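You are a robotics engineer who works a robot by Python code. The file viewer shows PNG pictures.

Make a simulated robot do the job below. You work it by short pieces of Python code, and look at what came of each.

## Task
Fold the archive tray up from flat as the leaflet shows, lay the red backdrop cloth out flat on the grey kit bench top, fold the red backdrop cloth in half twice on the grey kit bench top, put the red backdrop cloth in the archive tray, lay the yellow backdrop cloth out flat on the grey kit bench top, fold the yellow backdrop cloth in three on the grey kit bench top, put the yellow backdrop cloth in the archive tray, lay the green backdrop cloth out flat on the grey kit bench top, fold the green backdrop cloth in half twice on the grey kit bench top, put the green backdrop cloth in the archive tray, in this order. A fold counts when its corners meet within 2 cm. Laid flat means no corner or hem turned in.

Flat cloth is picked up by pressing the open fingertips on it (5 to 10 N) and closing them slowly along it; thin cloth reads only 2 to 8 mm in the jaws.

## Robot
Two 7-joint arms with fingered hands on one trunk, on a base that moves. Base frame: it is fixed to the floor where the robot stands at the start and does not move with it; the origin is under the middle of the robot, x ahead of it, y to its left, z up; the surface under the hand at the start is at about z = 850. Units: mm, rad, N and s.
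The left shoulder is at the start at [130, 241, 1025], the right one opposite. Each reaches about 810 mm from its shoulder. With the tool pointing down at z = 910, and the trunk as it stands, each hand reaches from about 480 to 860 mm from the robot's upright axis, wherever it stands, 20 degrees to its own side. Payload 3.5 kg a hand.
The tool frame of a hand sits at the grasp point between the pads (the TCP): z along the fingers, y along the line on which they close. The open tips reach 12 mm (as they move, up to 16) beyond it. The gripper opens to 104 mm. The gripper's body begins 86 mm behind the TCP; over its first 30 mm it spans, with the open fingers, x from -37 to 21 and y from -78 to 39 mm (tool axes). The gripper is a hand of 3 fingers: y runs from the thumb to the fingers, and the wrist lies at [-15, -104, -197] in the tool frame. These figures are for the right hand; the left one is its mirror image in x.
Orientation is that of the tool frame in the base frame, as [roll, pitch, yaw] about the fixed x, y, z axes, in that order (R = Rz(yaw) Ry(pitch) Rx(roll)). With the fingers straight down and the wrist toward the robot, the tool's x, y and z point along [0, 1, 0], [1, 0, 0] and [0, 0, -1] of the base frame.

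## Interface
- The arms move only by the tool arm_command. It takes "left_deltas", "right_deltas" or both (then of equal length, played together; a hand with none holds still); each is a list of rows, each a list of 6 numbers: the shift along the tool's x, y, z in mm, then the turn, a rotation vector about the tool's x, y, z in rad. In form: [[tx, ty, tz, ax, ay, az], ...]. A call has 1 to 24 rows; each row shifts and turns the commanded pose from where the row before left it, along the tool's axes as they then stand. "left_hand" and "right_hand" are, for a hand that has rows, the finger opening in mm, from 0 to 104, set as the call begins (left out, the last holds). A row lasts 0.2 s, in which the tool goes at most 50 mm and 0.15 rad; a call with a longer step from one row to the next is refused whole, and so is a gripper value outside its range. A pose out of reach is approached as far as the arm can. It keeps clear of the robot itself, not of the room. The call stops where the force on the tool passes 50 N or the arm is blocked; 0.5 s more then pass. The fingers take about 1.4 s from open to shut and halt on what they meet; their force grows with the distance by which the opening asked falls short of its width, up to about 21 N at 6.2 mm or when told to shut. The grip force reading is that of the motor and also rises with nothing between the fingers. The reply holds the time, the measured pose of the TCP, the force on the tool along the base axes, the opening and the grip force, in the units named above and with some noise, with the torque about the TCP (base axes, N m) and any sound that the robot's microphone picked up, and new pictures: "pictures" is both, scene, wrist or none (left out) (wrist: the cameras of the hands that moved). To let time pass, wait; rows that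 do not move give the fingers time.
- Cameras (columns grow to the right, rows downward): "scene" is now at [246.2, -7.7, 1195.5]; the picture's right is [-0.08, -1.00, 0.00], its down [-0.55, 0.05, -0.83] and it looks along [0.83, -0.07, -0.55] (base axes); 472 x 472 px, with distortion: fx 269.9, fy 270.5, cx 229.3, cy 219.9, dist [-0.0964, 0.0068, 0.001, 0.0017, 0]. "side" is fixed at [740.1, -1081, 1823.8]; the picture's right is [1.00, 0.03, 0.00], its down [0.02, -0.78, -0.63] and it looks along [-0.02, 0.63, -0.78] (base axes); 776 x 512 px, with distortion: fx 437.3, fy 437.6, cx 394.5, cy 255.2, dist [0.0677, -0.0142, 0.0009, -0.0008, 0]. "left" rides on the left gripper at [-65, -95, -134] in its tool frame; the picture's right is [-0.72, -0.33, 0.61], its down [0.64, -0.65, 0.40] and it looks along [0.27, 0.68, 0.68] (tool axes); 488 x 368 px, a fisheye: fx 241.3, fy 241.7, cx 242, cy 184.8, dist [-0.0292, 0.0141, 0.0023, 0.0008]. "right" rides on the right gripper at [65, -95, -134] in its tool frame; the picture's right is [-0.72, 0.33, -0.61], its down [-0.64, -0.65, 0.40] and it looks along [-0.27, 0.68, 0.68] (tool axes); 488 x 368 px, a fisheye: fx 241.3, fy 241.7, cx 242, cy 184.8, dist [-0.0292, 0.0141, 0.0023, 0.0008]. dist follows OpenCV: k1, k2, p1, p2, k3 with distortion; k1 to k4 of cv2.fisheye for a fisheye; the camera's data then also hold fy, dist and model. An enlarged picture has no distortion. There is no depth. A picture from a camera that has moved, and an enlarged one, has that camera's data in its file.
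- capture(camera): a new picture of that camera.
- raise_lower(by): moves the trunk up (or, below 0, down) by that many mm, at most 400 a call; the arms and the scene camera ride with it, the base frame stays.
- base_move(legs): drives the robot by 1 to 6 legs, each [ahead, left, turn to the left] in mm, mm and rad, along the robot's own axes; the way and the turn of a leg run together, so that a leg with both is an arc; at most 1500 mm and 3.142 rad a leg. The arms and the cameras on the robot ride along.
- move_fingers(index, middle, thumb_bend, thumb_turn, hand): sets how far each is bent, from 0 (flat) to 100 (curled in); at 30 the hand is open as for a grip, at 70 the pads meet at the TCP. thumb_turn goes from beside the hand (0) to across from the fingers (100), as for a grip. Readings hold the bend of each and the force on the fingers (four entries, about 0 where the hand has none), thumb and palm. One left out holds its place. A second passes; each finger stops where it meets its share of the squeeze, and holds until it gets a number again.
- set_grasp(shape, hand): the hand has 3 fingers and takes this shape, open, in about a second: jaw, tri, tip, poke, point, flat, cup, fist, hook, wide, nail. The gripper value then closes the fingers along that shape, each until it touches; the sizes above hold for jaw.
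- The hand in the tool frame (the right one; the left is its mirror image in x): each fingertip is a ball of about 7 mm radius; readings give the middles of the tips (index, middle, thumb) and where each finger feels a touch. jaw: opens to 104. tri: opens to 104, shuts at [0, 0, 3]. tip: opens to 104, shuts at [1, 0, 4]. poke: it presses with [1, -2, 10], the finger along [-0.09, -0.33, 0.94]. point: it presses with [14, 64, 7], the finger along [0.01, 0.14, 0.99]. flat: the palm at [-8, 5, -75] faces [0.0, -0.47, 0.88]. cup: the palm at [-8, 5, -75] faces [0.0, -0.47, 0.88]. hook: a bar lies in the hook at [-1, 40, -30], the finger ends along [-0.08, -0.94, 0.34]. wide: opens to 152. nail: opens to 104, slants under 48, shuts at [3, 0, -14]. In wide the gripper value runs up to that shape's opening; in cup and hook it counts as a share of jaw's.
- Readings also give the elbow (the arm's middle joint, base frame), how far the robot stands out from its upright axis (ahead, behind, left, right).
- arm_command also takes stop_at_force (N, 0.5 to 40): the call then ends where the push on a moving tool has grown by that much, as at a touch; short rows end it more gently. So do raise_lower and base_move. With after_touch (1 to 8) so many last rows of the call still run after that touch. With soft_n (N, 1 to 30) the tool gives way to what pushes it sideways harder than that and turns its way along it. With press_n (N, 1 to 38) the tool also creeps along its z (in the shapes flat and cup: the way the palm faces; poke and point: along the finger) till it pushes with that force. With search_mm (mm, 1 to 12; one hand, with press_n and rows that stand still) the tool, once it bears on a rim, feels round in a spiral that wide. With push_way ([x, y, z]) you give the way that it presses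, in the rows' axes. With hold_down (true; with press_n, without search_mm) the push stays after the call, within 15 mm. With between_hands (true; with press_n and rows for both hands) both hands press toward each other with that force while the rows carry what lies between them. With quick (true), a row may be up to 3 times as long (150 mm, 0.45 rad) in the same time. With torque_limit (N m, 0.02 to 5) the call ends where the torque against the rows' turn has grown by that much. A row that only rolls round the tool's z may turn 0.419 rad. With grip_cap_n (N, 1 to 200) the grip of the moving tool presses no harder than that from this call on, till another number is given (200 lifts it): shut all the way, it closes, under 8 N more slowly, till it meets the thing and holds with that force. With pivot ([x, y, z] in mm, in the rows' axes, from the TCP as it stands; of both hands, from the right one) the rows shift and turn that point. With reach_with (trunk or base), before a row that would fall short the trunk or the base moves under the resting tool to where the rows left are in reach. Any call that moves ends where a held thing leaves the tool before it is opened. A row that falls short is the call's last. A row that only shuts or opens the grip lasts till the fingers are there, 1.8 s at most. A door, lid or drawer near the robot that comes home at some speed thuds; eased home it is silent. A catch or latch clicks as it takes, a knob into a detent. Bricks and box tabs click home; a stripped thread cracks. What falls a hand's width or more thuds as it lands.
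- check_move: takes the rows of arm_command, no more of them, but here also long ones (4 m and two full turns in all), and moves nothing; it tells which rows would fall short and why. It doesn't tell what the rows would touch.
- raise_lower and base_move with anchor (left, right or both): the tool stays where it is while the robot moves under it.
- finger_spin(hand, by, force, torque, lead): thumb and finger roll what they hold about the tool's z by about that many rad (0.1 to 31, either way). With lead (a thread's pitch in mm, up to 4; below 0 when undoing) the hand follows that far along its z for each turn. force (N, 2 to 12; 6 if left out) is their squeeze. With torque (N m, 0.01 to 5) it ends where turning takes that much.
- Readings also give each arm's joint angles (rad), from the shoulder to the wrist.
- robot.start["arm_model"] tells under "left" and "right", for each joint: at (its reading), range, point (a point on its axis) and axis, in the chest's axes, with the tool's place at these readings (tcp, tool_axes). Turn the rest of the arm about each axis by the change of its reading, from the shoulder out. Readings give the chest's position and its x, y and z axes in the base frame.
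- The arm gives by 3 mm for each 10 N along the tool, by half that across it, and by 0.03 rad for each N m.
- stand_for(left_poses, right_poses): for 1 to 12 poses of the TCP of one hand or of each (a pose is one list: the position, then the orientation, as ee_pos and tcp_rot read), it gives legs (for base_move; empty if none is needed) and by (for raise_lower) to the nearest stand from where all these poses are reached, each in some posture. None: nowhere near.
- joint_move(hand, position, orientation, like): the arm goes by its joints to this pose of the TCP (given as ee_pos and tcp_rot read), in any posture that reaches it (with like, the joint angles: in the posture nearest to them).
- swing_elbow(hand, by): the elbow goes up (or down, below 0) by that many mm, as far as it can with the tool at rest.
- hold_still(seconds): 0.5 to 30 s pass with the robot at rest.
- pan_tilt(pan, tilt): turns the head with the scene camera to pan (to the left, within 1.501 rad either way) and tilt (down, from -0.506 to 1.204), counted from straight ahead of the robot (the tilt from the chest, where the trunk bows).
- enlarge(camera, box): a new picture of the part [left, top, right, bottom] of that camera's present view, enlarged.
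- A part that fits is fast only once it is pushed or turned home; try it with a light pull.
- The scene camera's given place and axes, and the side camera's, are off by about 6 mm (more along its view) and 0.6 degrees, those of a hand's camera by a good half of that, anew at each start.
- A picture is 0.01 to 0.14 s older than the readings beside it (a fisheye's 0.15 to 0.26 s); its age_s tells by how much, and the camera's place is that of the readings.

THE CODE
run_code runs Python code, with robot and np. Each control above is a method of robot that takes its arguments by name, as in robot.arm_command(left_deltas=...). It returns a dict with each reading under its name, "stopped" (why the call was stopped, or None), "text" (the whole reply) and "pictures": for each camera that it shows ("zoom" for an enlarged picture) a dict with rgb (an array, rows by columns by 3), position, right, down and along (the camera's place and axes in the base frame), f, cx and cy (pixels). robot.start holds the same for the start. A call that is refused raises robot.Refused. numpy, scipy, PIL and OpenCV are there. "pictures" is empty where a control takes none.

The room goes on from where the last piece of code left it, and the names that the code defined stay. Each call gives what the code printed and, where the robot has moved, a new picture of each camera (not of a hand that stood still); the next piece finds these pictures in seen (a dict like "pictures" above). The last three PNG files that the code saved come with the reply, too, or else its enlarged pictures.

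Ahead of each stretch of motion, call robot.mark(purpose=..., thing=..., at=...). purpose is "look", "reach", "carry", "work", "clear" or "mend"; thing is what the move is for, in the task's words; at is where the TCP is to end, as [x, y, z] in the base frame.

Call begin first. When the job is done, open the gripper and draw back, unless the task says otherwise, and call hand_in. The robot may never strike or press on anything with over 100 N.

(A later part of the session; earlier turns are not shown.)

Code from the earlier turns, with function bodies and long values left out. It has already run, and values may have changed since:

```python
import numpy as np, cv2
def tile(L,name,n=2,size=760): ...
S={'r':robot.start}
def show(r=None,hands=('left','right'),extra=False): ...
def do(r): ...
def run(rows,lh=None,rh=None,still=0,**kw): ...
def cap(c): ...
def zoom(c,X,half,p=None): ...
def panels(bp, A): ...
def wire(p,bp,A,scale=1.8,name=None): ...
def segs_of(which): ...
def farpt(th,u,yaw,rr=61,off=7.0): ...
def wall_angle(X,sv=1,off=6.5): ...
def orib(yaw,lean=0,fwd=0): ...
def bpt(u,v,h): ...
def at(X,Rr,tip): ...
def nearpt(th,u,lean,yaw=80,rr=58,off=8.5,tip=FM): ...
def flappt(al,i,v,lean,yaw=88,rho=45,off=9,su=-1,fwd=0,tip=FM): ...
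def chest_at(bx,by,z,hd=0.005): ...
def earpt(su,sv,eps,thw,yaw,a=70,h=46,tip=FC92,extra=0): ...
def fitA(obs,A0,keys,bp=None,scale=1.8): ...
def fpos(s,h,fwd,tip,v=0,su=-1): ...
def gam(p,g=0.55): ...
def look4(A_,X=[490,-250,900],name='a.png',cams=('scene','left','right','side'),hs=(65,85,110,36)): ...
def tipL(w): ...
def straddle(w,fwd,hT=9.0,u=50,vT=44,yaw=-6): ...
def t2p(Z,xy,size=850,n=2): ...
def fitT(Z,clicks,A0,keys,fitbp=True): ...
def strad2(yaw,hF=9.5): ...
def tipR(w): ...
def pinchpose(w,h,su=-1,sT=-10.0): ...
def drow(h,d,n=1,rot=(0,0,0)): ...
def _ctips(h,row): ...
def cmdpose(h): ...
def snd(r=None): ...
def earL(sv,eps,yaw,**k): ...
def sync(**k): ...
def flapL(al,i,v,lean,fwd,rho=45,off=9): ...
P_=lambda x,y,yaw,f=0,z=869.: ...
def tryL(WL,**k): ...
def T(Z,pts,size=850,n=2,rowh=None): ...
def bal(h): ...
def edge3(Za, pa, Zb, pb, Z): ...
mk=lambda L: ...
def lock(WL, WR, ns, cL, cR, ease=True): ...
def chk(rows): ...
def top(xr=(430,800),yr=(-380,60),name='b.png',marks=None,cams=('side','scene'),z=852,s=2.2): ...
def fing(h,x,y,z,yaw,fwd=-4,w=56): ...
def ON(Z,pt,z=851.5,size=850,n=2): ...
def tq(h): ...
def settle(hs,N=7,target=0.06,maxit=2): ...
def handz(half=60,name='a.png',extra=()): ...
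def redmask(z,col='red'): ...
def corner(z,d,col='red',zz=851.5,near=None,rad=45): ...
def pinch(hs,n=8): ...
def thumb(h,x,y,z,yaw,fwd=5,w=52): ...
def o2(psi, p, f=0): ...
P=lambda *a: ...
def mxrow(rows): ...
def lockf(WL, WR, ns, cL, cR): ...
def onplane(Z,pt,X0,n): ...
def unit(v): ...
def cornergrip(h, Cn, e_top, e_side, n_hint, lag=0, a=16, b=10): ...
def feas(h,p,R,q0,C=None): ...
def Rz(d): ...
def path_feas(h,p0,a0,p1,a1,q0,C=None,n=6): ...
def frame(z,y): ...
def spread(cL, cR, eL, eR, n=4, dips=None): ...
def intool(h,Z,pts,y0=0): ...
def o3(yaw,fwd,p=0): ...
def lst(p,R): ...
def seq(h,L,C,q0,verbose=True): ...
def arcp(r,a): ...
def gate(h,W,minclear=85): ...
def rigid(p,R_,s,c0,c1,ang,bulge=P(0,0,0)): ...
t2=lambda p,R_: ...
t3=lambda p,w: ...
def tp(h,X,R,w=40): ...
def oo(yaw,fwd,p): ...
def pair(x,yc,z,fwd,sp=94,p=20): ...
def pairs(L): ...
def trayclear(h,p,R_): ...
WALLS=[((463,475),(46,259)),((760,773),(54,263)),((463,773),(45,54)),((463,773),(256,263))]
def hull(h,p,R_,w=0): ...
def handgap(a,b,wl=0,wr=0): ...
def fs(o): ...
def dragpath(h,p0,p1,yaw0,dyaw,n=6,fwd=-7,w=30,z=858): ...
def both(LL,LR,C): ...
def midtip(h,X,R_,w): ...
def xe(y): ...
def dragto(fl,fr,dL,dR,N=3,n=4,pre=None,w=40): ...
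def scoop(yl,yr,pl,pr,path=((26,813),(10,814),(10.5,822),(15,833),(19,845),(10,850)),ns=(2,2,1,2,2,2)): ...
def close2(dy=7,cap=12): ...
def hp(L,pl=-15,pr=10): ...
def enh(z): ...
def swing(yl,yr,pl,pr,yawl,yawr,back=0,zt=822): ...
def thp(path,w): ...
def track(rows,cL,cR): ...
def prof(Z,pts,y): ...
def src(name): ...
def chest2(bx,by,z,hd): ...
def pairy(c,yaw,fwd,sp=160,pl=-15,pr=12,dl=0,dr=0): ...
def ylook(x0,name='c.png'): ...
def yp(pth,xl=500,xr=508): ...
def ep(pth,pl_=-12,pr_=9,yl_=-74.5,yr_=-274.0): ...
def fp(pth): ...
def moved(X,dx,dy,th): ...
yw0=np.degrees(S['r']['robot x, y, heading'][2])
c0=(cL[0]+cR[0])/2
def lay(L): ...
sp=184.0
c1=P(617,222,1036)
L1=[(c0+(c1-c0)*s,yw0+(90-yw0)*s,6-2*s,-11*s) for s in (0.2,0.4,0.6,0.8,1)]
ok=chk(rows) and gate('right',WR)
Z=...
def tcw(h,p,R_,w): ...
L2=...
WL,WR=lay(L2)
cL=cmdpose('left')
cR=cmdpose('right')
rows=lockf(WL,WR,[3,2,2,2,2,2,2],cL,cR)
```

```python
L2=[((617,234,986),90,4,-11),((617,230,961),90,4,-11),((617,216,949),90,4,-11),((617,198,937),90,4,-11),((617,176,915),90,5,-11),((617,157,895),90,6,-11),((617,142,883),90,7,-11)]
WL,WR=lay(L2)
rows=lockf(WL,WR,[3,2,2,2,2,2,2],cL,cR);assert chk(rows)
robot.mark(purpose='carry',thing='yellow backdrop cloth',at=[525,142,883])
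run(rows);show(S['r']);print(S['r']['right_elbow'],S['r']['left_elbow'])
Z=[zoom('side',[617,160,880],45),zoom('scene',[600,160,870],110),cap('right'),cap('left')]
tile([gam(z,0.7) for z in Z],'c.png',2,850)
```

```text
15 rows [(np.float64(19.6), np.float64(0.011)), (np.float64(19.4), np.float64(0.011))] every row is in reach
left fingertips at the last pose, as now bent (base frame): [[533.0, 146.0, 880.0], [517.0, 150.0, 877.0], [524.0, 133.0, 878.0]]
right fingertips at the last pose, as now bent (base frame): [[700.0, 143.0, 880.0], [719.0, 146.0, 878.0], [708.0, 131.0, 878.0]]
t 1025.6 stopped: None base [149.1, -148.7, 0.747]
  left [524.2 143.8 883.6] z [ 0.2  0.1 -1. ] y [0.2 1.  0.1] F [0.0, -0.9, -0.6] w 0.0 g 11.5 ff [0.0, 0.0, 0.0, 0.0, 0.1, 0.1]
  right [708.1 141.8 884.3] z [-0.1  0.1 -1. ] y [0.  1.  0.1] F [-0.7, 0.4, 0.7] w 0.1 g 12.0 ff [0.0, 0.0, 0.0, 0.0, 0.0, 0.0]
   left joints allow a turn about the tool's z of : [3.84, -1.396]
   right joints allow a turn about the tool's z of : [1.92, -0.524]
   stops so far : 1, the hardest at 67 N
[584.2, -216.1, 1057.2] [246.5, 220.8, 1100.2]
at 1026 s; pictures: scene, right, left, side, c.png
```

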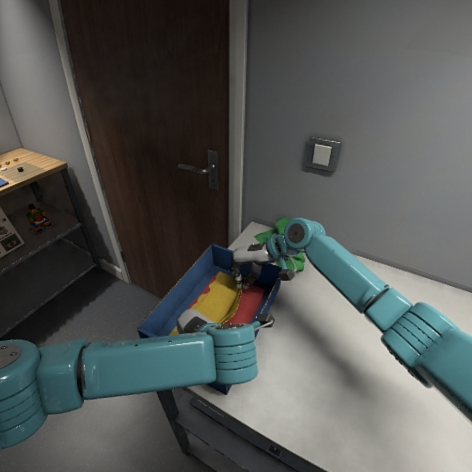

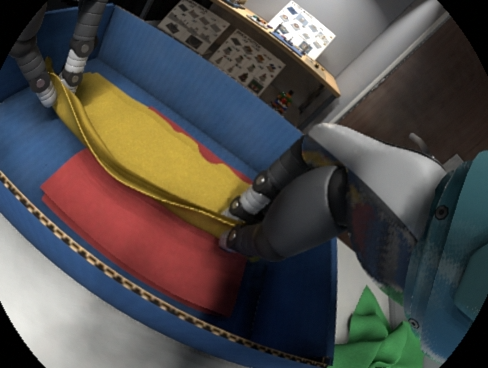

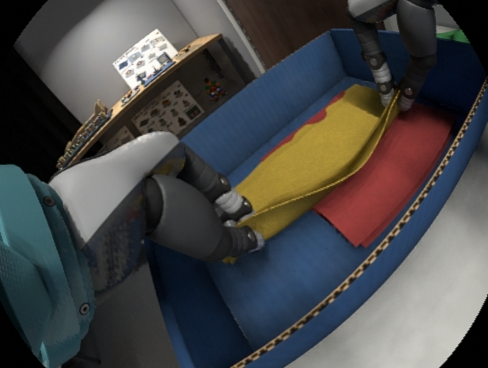

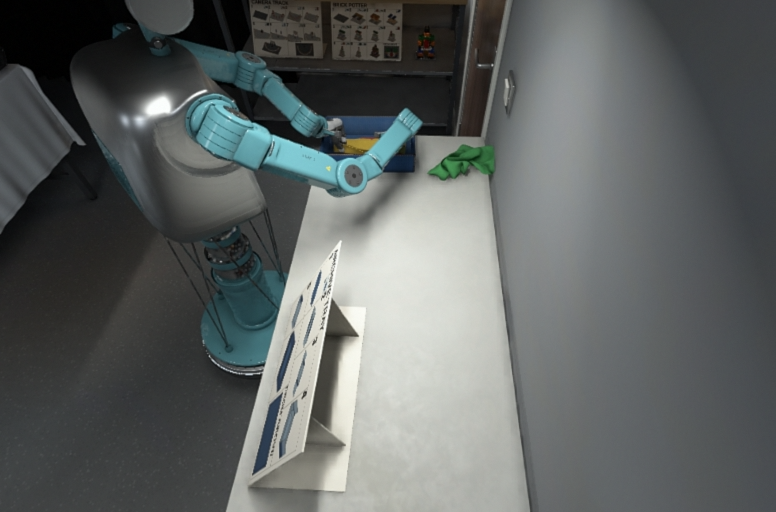

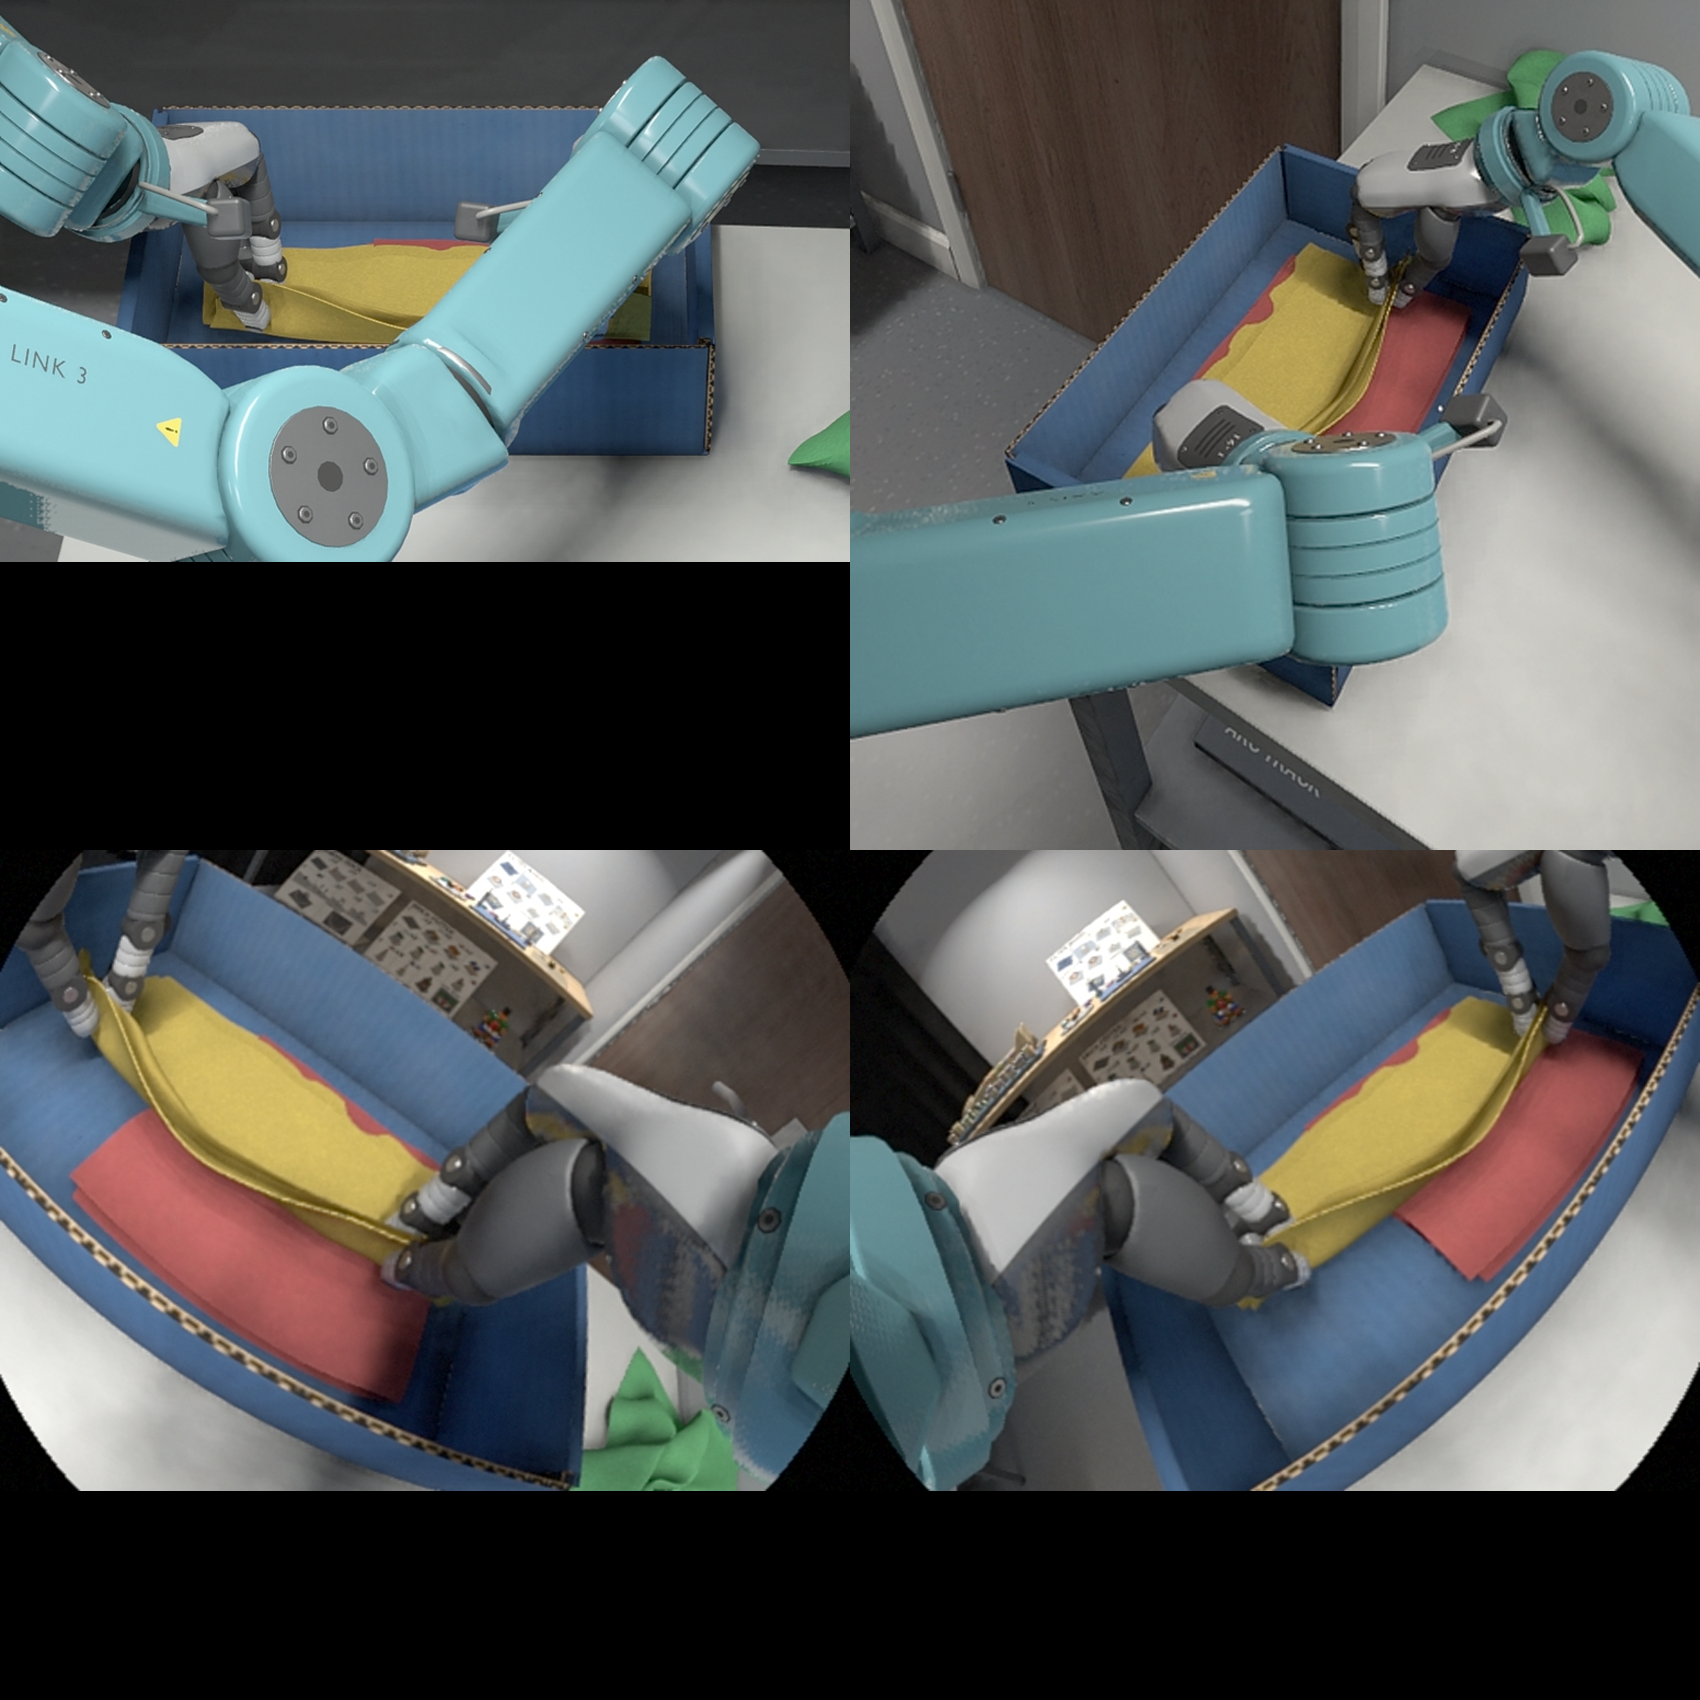

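```python
for n in ['lay','tcw','run','lockf','chk','gate','zoom','tile','top','pairy','cmdpose','show','trayclear','handgap']:
    try:
        src(n)
    except Exception as e: print(n,e)
show(S['r'])
```

```text
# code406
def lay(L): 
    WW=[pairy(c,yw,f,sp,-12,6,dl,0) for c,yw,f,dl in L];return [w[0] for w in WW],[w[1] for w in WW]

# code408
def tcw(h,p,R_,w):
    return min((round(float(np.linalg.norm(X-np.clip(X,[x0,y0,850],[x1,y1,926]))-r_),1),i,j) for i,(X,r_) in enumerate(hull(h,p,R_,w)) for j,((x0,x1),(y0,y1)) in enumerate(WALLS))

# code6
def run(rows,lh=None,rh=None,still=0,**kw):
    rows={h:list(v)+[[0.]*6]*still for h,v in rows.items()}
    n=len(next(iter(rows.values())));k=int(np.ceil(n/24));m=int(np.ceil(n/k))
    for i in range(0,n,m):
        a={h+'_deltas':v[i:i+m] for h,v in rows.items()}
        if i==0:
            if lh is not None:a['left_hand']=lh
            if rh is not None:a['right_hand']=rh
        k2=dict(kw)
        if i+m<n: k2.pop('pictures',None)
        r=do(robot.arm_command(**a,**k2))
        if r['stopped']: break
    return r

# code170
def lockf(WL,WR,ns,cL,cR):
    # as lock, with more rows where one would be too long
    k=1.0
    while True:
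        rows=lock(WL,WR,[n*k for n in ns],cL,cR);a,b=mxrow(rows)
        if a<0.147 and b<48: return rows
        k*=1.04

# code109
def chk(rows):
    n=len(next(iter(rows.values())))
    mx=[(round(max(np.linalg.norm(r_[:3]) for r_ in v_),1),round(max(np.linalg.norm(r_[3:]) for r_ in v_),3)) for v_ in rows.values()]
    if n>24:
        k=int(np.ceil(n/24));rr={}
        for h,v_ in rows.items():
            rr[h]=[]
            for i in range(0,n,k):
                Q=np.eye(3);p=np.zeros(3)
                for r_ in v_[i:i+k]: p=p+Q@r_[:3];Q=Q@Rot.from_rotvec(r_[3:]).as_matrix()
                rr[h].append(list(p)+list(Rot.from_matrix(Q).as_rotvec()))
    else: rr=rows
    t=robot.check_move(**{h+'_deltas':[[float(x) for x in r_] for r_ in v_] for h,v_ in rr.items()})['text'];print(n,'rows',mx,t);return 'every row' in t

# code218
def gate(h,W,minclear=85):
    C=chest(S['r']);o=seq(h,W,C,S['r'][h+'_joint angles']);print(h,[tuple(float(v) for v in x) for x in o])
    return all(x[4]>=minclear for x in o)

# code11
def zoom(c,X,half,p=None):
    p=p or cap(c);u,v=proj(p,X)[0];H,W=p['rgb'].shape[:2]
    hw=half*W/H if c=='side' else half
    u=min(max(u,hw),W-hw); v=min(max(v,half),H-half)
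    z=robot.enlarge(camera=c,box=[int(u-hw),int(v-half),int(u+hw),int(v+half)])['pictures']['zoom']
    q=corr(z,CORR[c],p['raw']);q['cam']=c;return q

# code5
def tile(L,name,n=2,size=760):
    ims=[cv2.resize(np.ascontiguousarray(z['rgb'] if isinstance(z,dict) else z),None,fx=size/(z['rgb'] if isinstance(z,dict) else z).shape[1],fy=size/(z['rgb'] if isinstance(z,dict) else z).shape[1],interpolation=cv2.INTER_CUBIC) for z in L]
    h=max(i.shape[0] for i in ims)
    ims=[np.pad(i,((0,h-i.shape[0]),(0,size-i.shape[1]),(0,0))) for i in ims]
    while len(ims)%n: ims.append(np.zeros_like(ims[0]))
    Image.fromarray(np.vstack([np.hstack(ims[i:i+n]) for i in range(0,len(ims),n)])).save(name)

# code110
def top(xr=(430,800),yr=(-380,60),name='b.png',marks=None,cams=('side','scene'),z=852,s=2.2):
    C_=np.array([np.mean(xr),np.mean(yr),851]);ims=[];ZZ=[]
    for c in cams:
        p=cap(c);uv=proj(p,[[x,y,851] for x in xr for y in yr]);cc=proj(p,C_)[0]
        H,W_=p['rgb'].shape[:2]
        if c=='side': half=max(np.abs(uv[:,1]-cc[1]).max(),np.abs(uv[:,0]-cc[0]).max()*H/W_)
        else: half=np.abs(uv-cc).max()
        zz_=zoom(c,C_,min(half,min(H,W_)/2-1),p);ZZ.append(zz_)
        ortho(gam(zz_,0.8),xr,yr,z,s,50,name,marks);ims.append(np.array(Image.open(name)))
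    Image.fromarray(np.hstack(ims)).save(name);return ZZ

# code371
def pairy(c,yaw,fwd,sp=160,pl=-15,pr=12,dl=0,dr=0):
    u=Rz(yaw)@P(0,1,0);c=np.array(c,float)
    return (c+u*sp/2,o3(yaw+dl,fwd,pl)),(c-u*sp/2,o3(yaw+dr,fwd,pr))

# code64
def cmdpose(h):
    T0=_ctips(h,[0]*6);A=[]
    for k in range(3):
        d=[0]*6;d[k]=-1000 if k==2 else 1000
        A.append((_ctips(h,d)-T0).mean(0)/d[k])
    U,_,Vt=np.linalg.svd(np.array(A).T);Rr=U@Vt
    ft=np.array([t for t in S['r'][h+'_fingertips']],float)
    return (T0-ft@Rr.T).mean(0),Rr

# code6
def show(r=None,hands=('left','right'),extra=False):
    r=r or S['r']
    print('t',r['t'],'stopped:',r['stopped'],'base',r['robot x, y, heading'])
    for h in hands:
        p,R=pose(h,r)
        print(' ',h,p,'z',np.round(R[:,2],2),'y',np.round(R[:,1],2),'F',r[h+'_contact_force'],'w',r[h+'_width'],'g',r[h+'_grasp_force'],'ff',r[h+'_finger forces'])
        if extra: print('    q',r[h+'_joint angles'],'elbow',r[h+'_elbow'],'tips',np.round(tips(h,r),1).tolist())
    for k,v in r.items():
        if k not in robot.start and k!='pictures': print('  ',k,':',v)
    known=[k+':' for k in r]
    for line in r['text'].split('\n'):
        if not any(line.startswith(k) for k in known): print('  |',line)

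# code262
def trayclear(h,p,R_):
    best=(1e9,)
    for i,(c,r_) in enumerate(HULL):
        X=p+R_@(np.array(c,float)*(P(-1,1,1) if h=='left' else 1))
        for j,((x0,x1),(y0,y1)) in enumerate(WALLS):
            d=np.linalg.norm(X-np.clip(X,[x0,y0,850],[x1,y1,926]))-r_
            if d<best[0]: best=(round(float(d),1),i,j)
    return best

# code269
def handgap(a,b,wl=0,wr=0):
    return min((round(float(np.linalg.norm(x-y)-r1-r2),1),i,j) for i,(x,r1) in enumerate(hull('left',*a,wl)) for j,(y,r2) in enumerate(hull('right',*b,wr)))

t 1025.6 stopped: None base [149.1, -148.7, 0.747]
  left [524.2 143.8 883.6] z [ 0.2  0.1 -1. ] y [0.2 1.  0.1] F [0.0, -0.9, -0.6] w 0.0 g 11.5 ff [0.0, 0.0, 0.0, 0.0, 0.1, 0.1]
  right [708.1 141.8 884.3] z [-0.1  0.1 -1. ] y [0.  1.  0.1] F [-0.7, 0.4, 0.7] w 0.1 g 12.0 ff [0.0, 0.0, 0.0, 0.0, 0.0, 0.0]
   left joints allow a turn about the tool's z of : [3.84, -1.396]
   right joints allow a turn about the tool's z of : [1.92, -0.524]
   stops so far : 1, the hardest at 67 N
at 1026 s; pictures: none, as the robot has not moved
```

```python
Z1=zoom('side',P(617,160,880),55);Z2=zoom('scene',P(617,160,880),90)
ZL=cap('left');ZR=cap('right')
tile([gam(Z1,0.8),gam(Z2,0.8),gam(ZL,0.8),gam(ZR,0.8)],'a.png',2,850)
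for L in [[((617,136,881),90,7,-11)],[((617,134,895),90,2,-11)],[((617,134,920),90,2,-11)]]:
    WL,WR=lay(L)
    for w in (0,40,60): print(L,w,tcw('left',*WL[0],w),tcw('right',*WR[0],w))
print(WALLS)
```

```text
[((617, 136, 881), 90, 7, -11)] 0 (13.2, 5, 0) (12.3, 5, 2)
[((617, 136, 881), 90, 7, -11)] 40 (13.2, 5, 0) (12.3, 5, 2)
[((617, 136, 881), 90, 7, -11)] 60 (13.2, 5, 0) (12.3, 4, 2)
[((617, 134, 895), 90, 2, -11)] 0 (23.2, 4, 0) (24.1, 8, 1)
[((617, 134, 895), 90, 2, -11)] 40 (21.3, 4, 2) (19.0, 4, 2)
[((617, 134, 895), 90, 2, -11)] 60 (17.5, 4, 2) (15.1, 4, 2)
[((617, 134, 920), 90, 2, -11)] 0 (30.5, 7, 0) (28.5, 7, 1)
[((617, 134, 920), 90, 2, -11)] 40 (30.5, 3, 0) (28.6, 7, 1)
[((617, 134, 920), 90, 2, -11)] 60 (26.7, 3, 2) (25.3, 3, 2)
[((463, 475), (46, 259)), ((760, 773), (54, 263)), ((463, 773), (45, 54)), ((463, 773), (256, 263))]
at 1026 s; pictures: a.png
```

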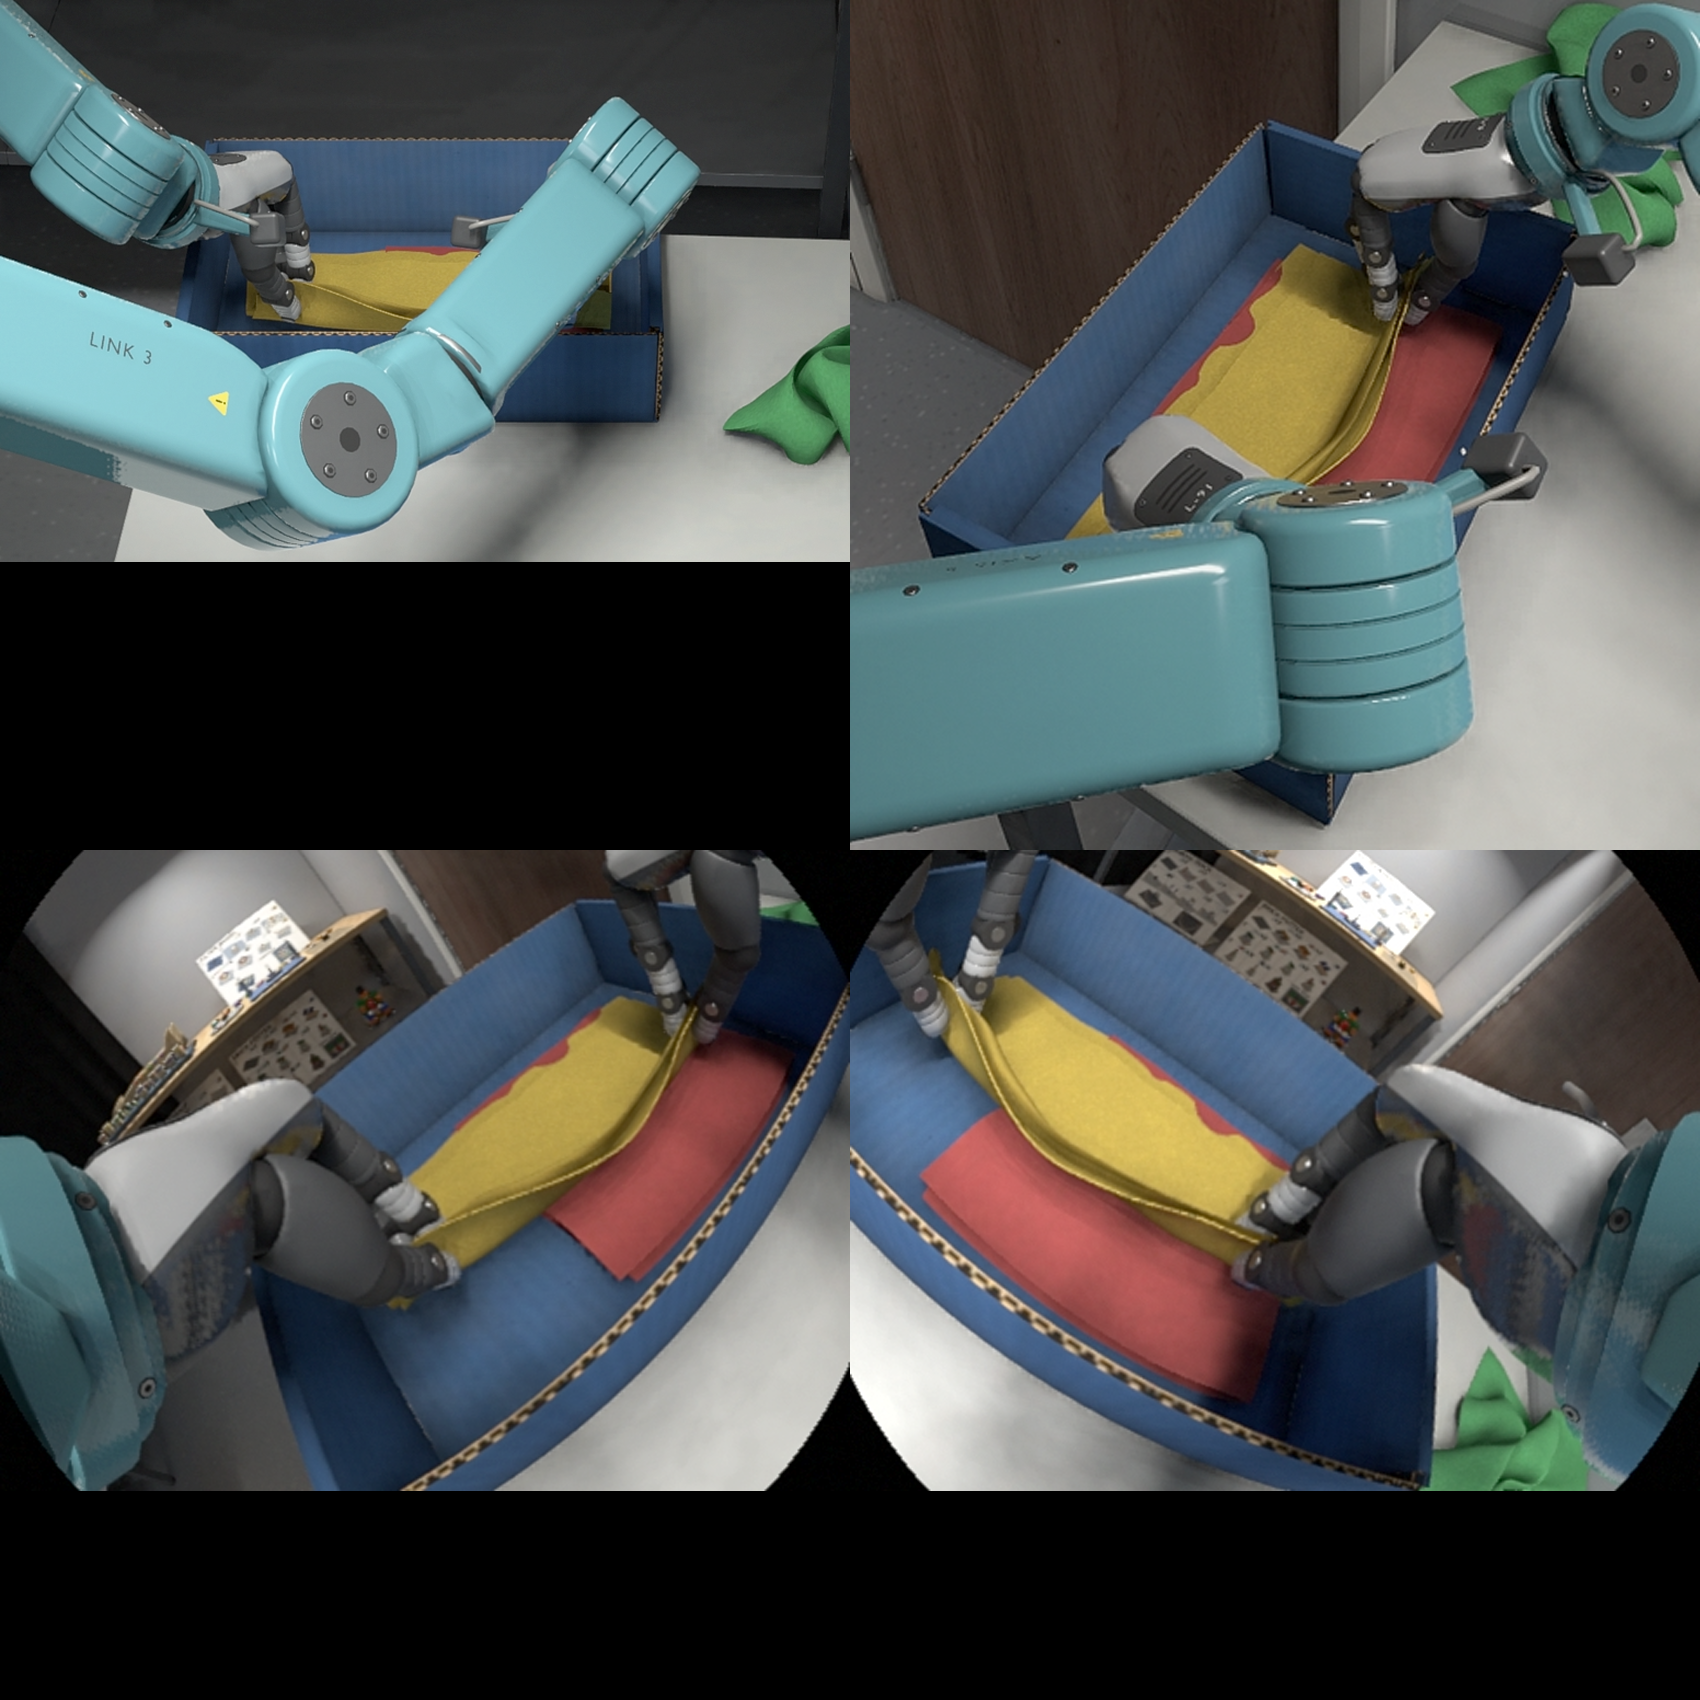

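```python
cL,cR=cmdpose('left'),cmdpose('right')
WL,WR=lay([((617,138,882),90,7,-11)])
rows=lockf(WL,WR,[2],cL,cR)
if chk(rows):
    robot.mark(purpose='carry',thing='yellow backdrop cloth',at=[float(v) for v in WR[-1][0]])
    r=run(rows);show(r)
    cL,cR=cmdpose('left'),cmdpose('right')
    WL,WR=lay([((617,136,887),90,5,-11),((617,133,897),90,2,-11)])
    for a,b in zip(WL,WR): print(tcw('left',*a,62),tcw('right',*b,62))
    rows=lockf(WL,WR,[3,3],cL,cR)
    if chk(rows) and not r['stopped']:
        robot.mark(purpose='clear',thing='yellow backdrop cloth',at=[float(v) for v in WR[-1][0]])
        r=run(rows,62,62);show(r)
Z1=zoom('side',P(617,160,880),55);Z2=zoom('scene',P(617,160,880),90)
ZL=cap('left');ZR=cap('right')
tile([gam(Z1,0.8),gam(Z2,0.8),gam(ZL,0.8),gam(ZR,0.8)],'a.png',2,850)
```

```text
2 rows [(np.float64(2.2), np.float64(0.0)), (np.float64(2.2), np.float64(0.0))] every row is in reach
left fingertips at the last pose, as now bent (base frame): [[533.0, 142.0, 880.0], [517.0, 146.0, 876.0], [524.0, 129.0, 878.0]]
right fingertips at the last pose, as now bent (base frame): [[701.0, 139.0, 879.0], [720.0, 141.0, 877.0], [709.0, 126.0, 877.0]]
t 1026.6 stopped: None base [149.1, -148.7, 0.747]
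  left [524.3 138.7 884.5] z [ 0.2  0.1 -1. ] y [0.2 1.  0.1] F [-0.7, 0.4, -0.5] w 0.0 g 11.8 ff [0.0, 0.0, 0.1, 0.1, 0.0, 0.1]
  right [709.2 137.8 882.1] z [-0.1  0.1 -1. ] y [0.  1.  0.1] F [-0.1, -0.3, -0.7] w 0.1 g 11.9 ff [0.0, 0.1, 0.1, 0.1, 0.1, 0.0]
   left joints allow a turn about the tool's z of : [3.84, -1.396]
   right joints allow a turn about the tool's z of : [1.745, -0.524]
   stops so far : 1, the hardest at 67 N
(16.0, 4, 2) (13.2, 4, 2)
(16.8, 4, 2) (14.6, 4, 2)
6 rows [(np.float64(4.2), np.float64(0.02)), (np.float64(4.1), np.float64(0.02))] every row is in reach
left fingertips at the last pose, as now bent (base frame): [[533.0, 136.0, 894.0], [516.0, 140.0, 890.0], [524.0, 123.0, 893.0]]
right fingertips at the last pose, as now bent (base frame): [[700.0, 134.0, 894.0], [719.0, 136.0, 891.0], [708.0, 121.0, 893.0]]
t 1028.2 stopped: None base [149.1, -148.7, 0.747]
  left [525.4 132.3 898.3] z [ 0.2 -0.  -1. ] y [0.2 1.  0. ] F [-0.6, 0.3, 0.1] w 61.1 g 0.0 ff [0.0, 0.0, 0.1, 0.0, 0.1, 0.0]
  right [709.6 134.2 897.2] z [-0.1  0.  -1. ] y [0. 1. 0.] F [-1.1, -0.5, 0.8] w 61.6 g 0.1 ff [0.0, 0.1, 0.0, 0.0, 0.0, 0.0]
   left joints allow a turn about the tool's z of : [3.84, -1.396]
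   right joints allow a turn about the tool's z of : [1.745, -0.524]
   stops so far : 1, the hardest at 67 N
at 1028 s; pictures: scene, right, left, side, a.png
```

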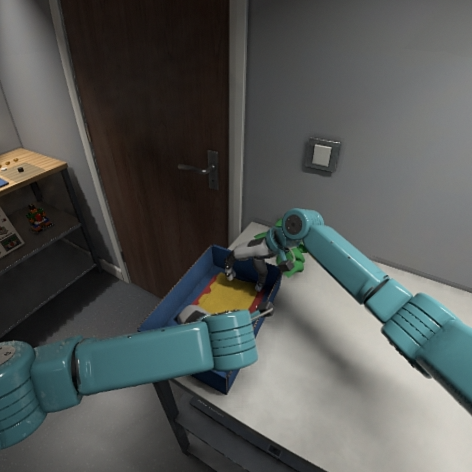

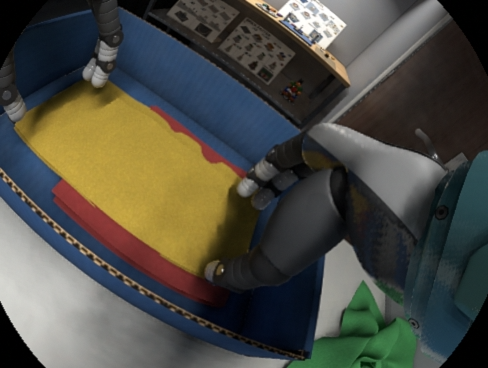

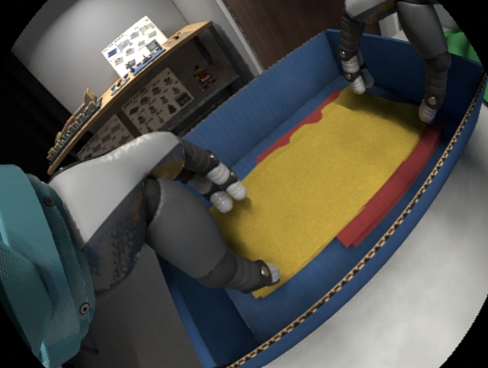

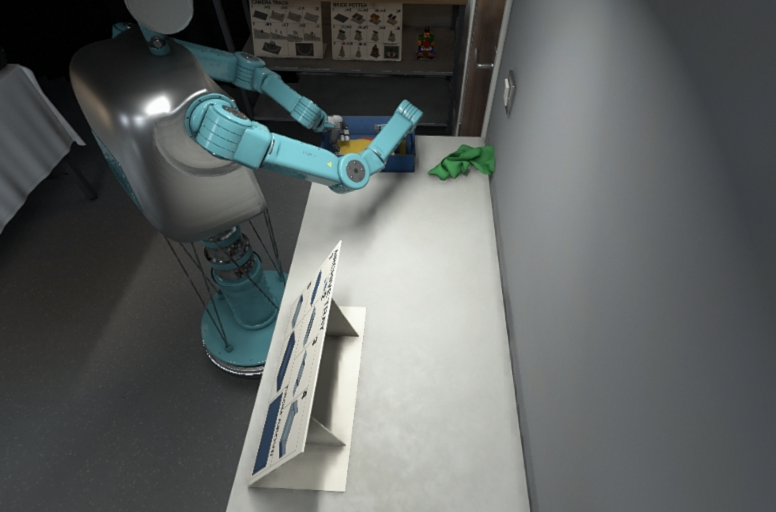

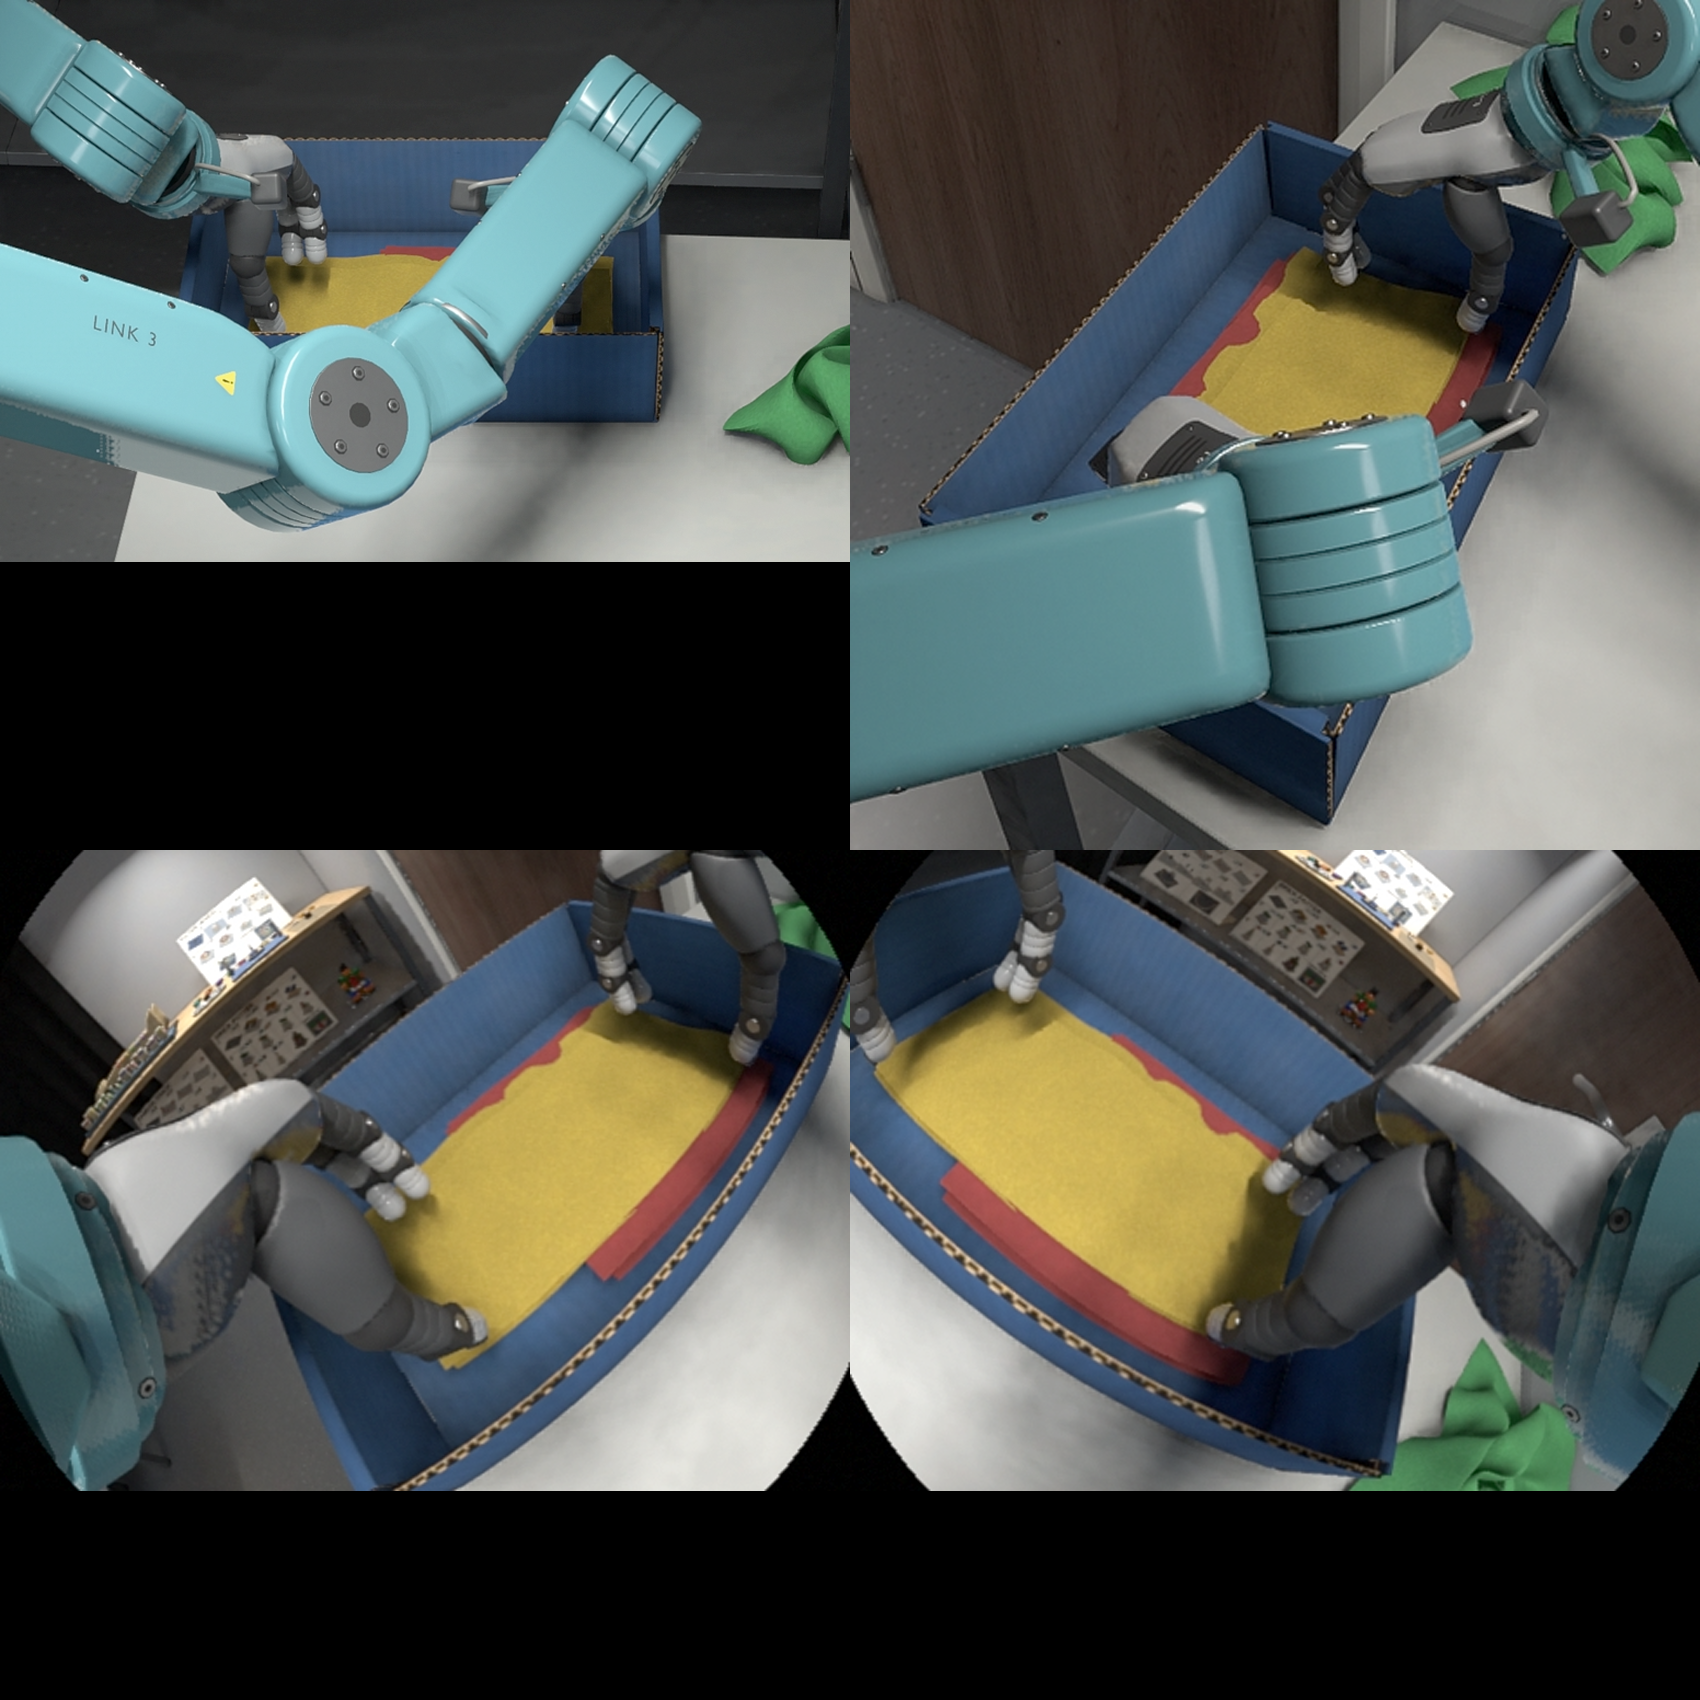

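```python
cL,cR=cmdpose('left'),cmdpose('right')
WL,WR=lay([((617,133,925),90,2,-11),((617,128,965),88,2,-11)])
for a,b in zip(WL,WR): print(tcw('left',*a,62),tcw('right',*b,62))
rows=lockf(WL,WR,[2,2],cL,cR)
if chk(rows):
    robot.mark(purpose='clear',thing='yellow backdrop cloth',at=[float(v) for v in WR[-1][0]])
    r=run(rows);show(r)
Z1=zoom('side',P(617,160,860),45);Z2=zoom('scene',P(617,160,860),65)
ZL=zoom('left',P(617,160,860),110);ZR=zoom('right',P(617,160,860),110)
tile([gam(Z1,0.8),gam(Z2,0.8),gam(ZL,0.8),gam(ZR,0.8)],'a.png',2,850)
```

```text
(26.1, 3, 2) (24.9, 3, 2)
(44.4, 0, 2) (39.1, 0, 2)
4 rows [(np.float64(21.7), np.float64(0.024)), (np.float64(22.4), np.float64(0.024))] every row is in reach
left fingertips at the last pose, as now bent (base frame): [[540.0, 167.0, 964.0], [524.0, 171.0, 960.0], [517.0, 93.0, 961.0]]
right fingertips at the last pose, as now bent (base frame): [[704.0, 163.0, 963.0], [721.0, 163.0, 961.0], [708.0, 86.0, 961.0]]
t 1029.5 stopped: None base [149.1, -148.7, 0.747]
  left [525.3 131.6 965.9] z [ 0.2 -0.  -1. ] y [0.2 1.  0. ] F [-0.1, -0.3, -0.2] w 61.1 g 0.1 ff [0.1, 0.0, 0.0, 0.0, 0.0, 0.1]
  right [707.4 124.7 966. ] z [-0.1  0.  -1. ] y [0. 1. 0.] F [0.6, -0.5, -0.5] w 61.6 g 0.1 ff [0.0, 0.1, 0.0, 0.1, 0.0, 0.1]
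   left joints allow a turn about the tool's z of : [1.92, -1.047]
   right joints allow a turn about the tool's z of : [2.443, -0.698]
   stops so far : 1, the hardest at 67 N
at 1030 s; pictures: scene, right, left, side, a.png
```

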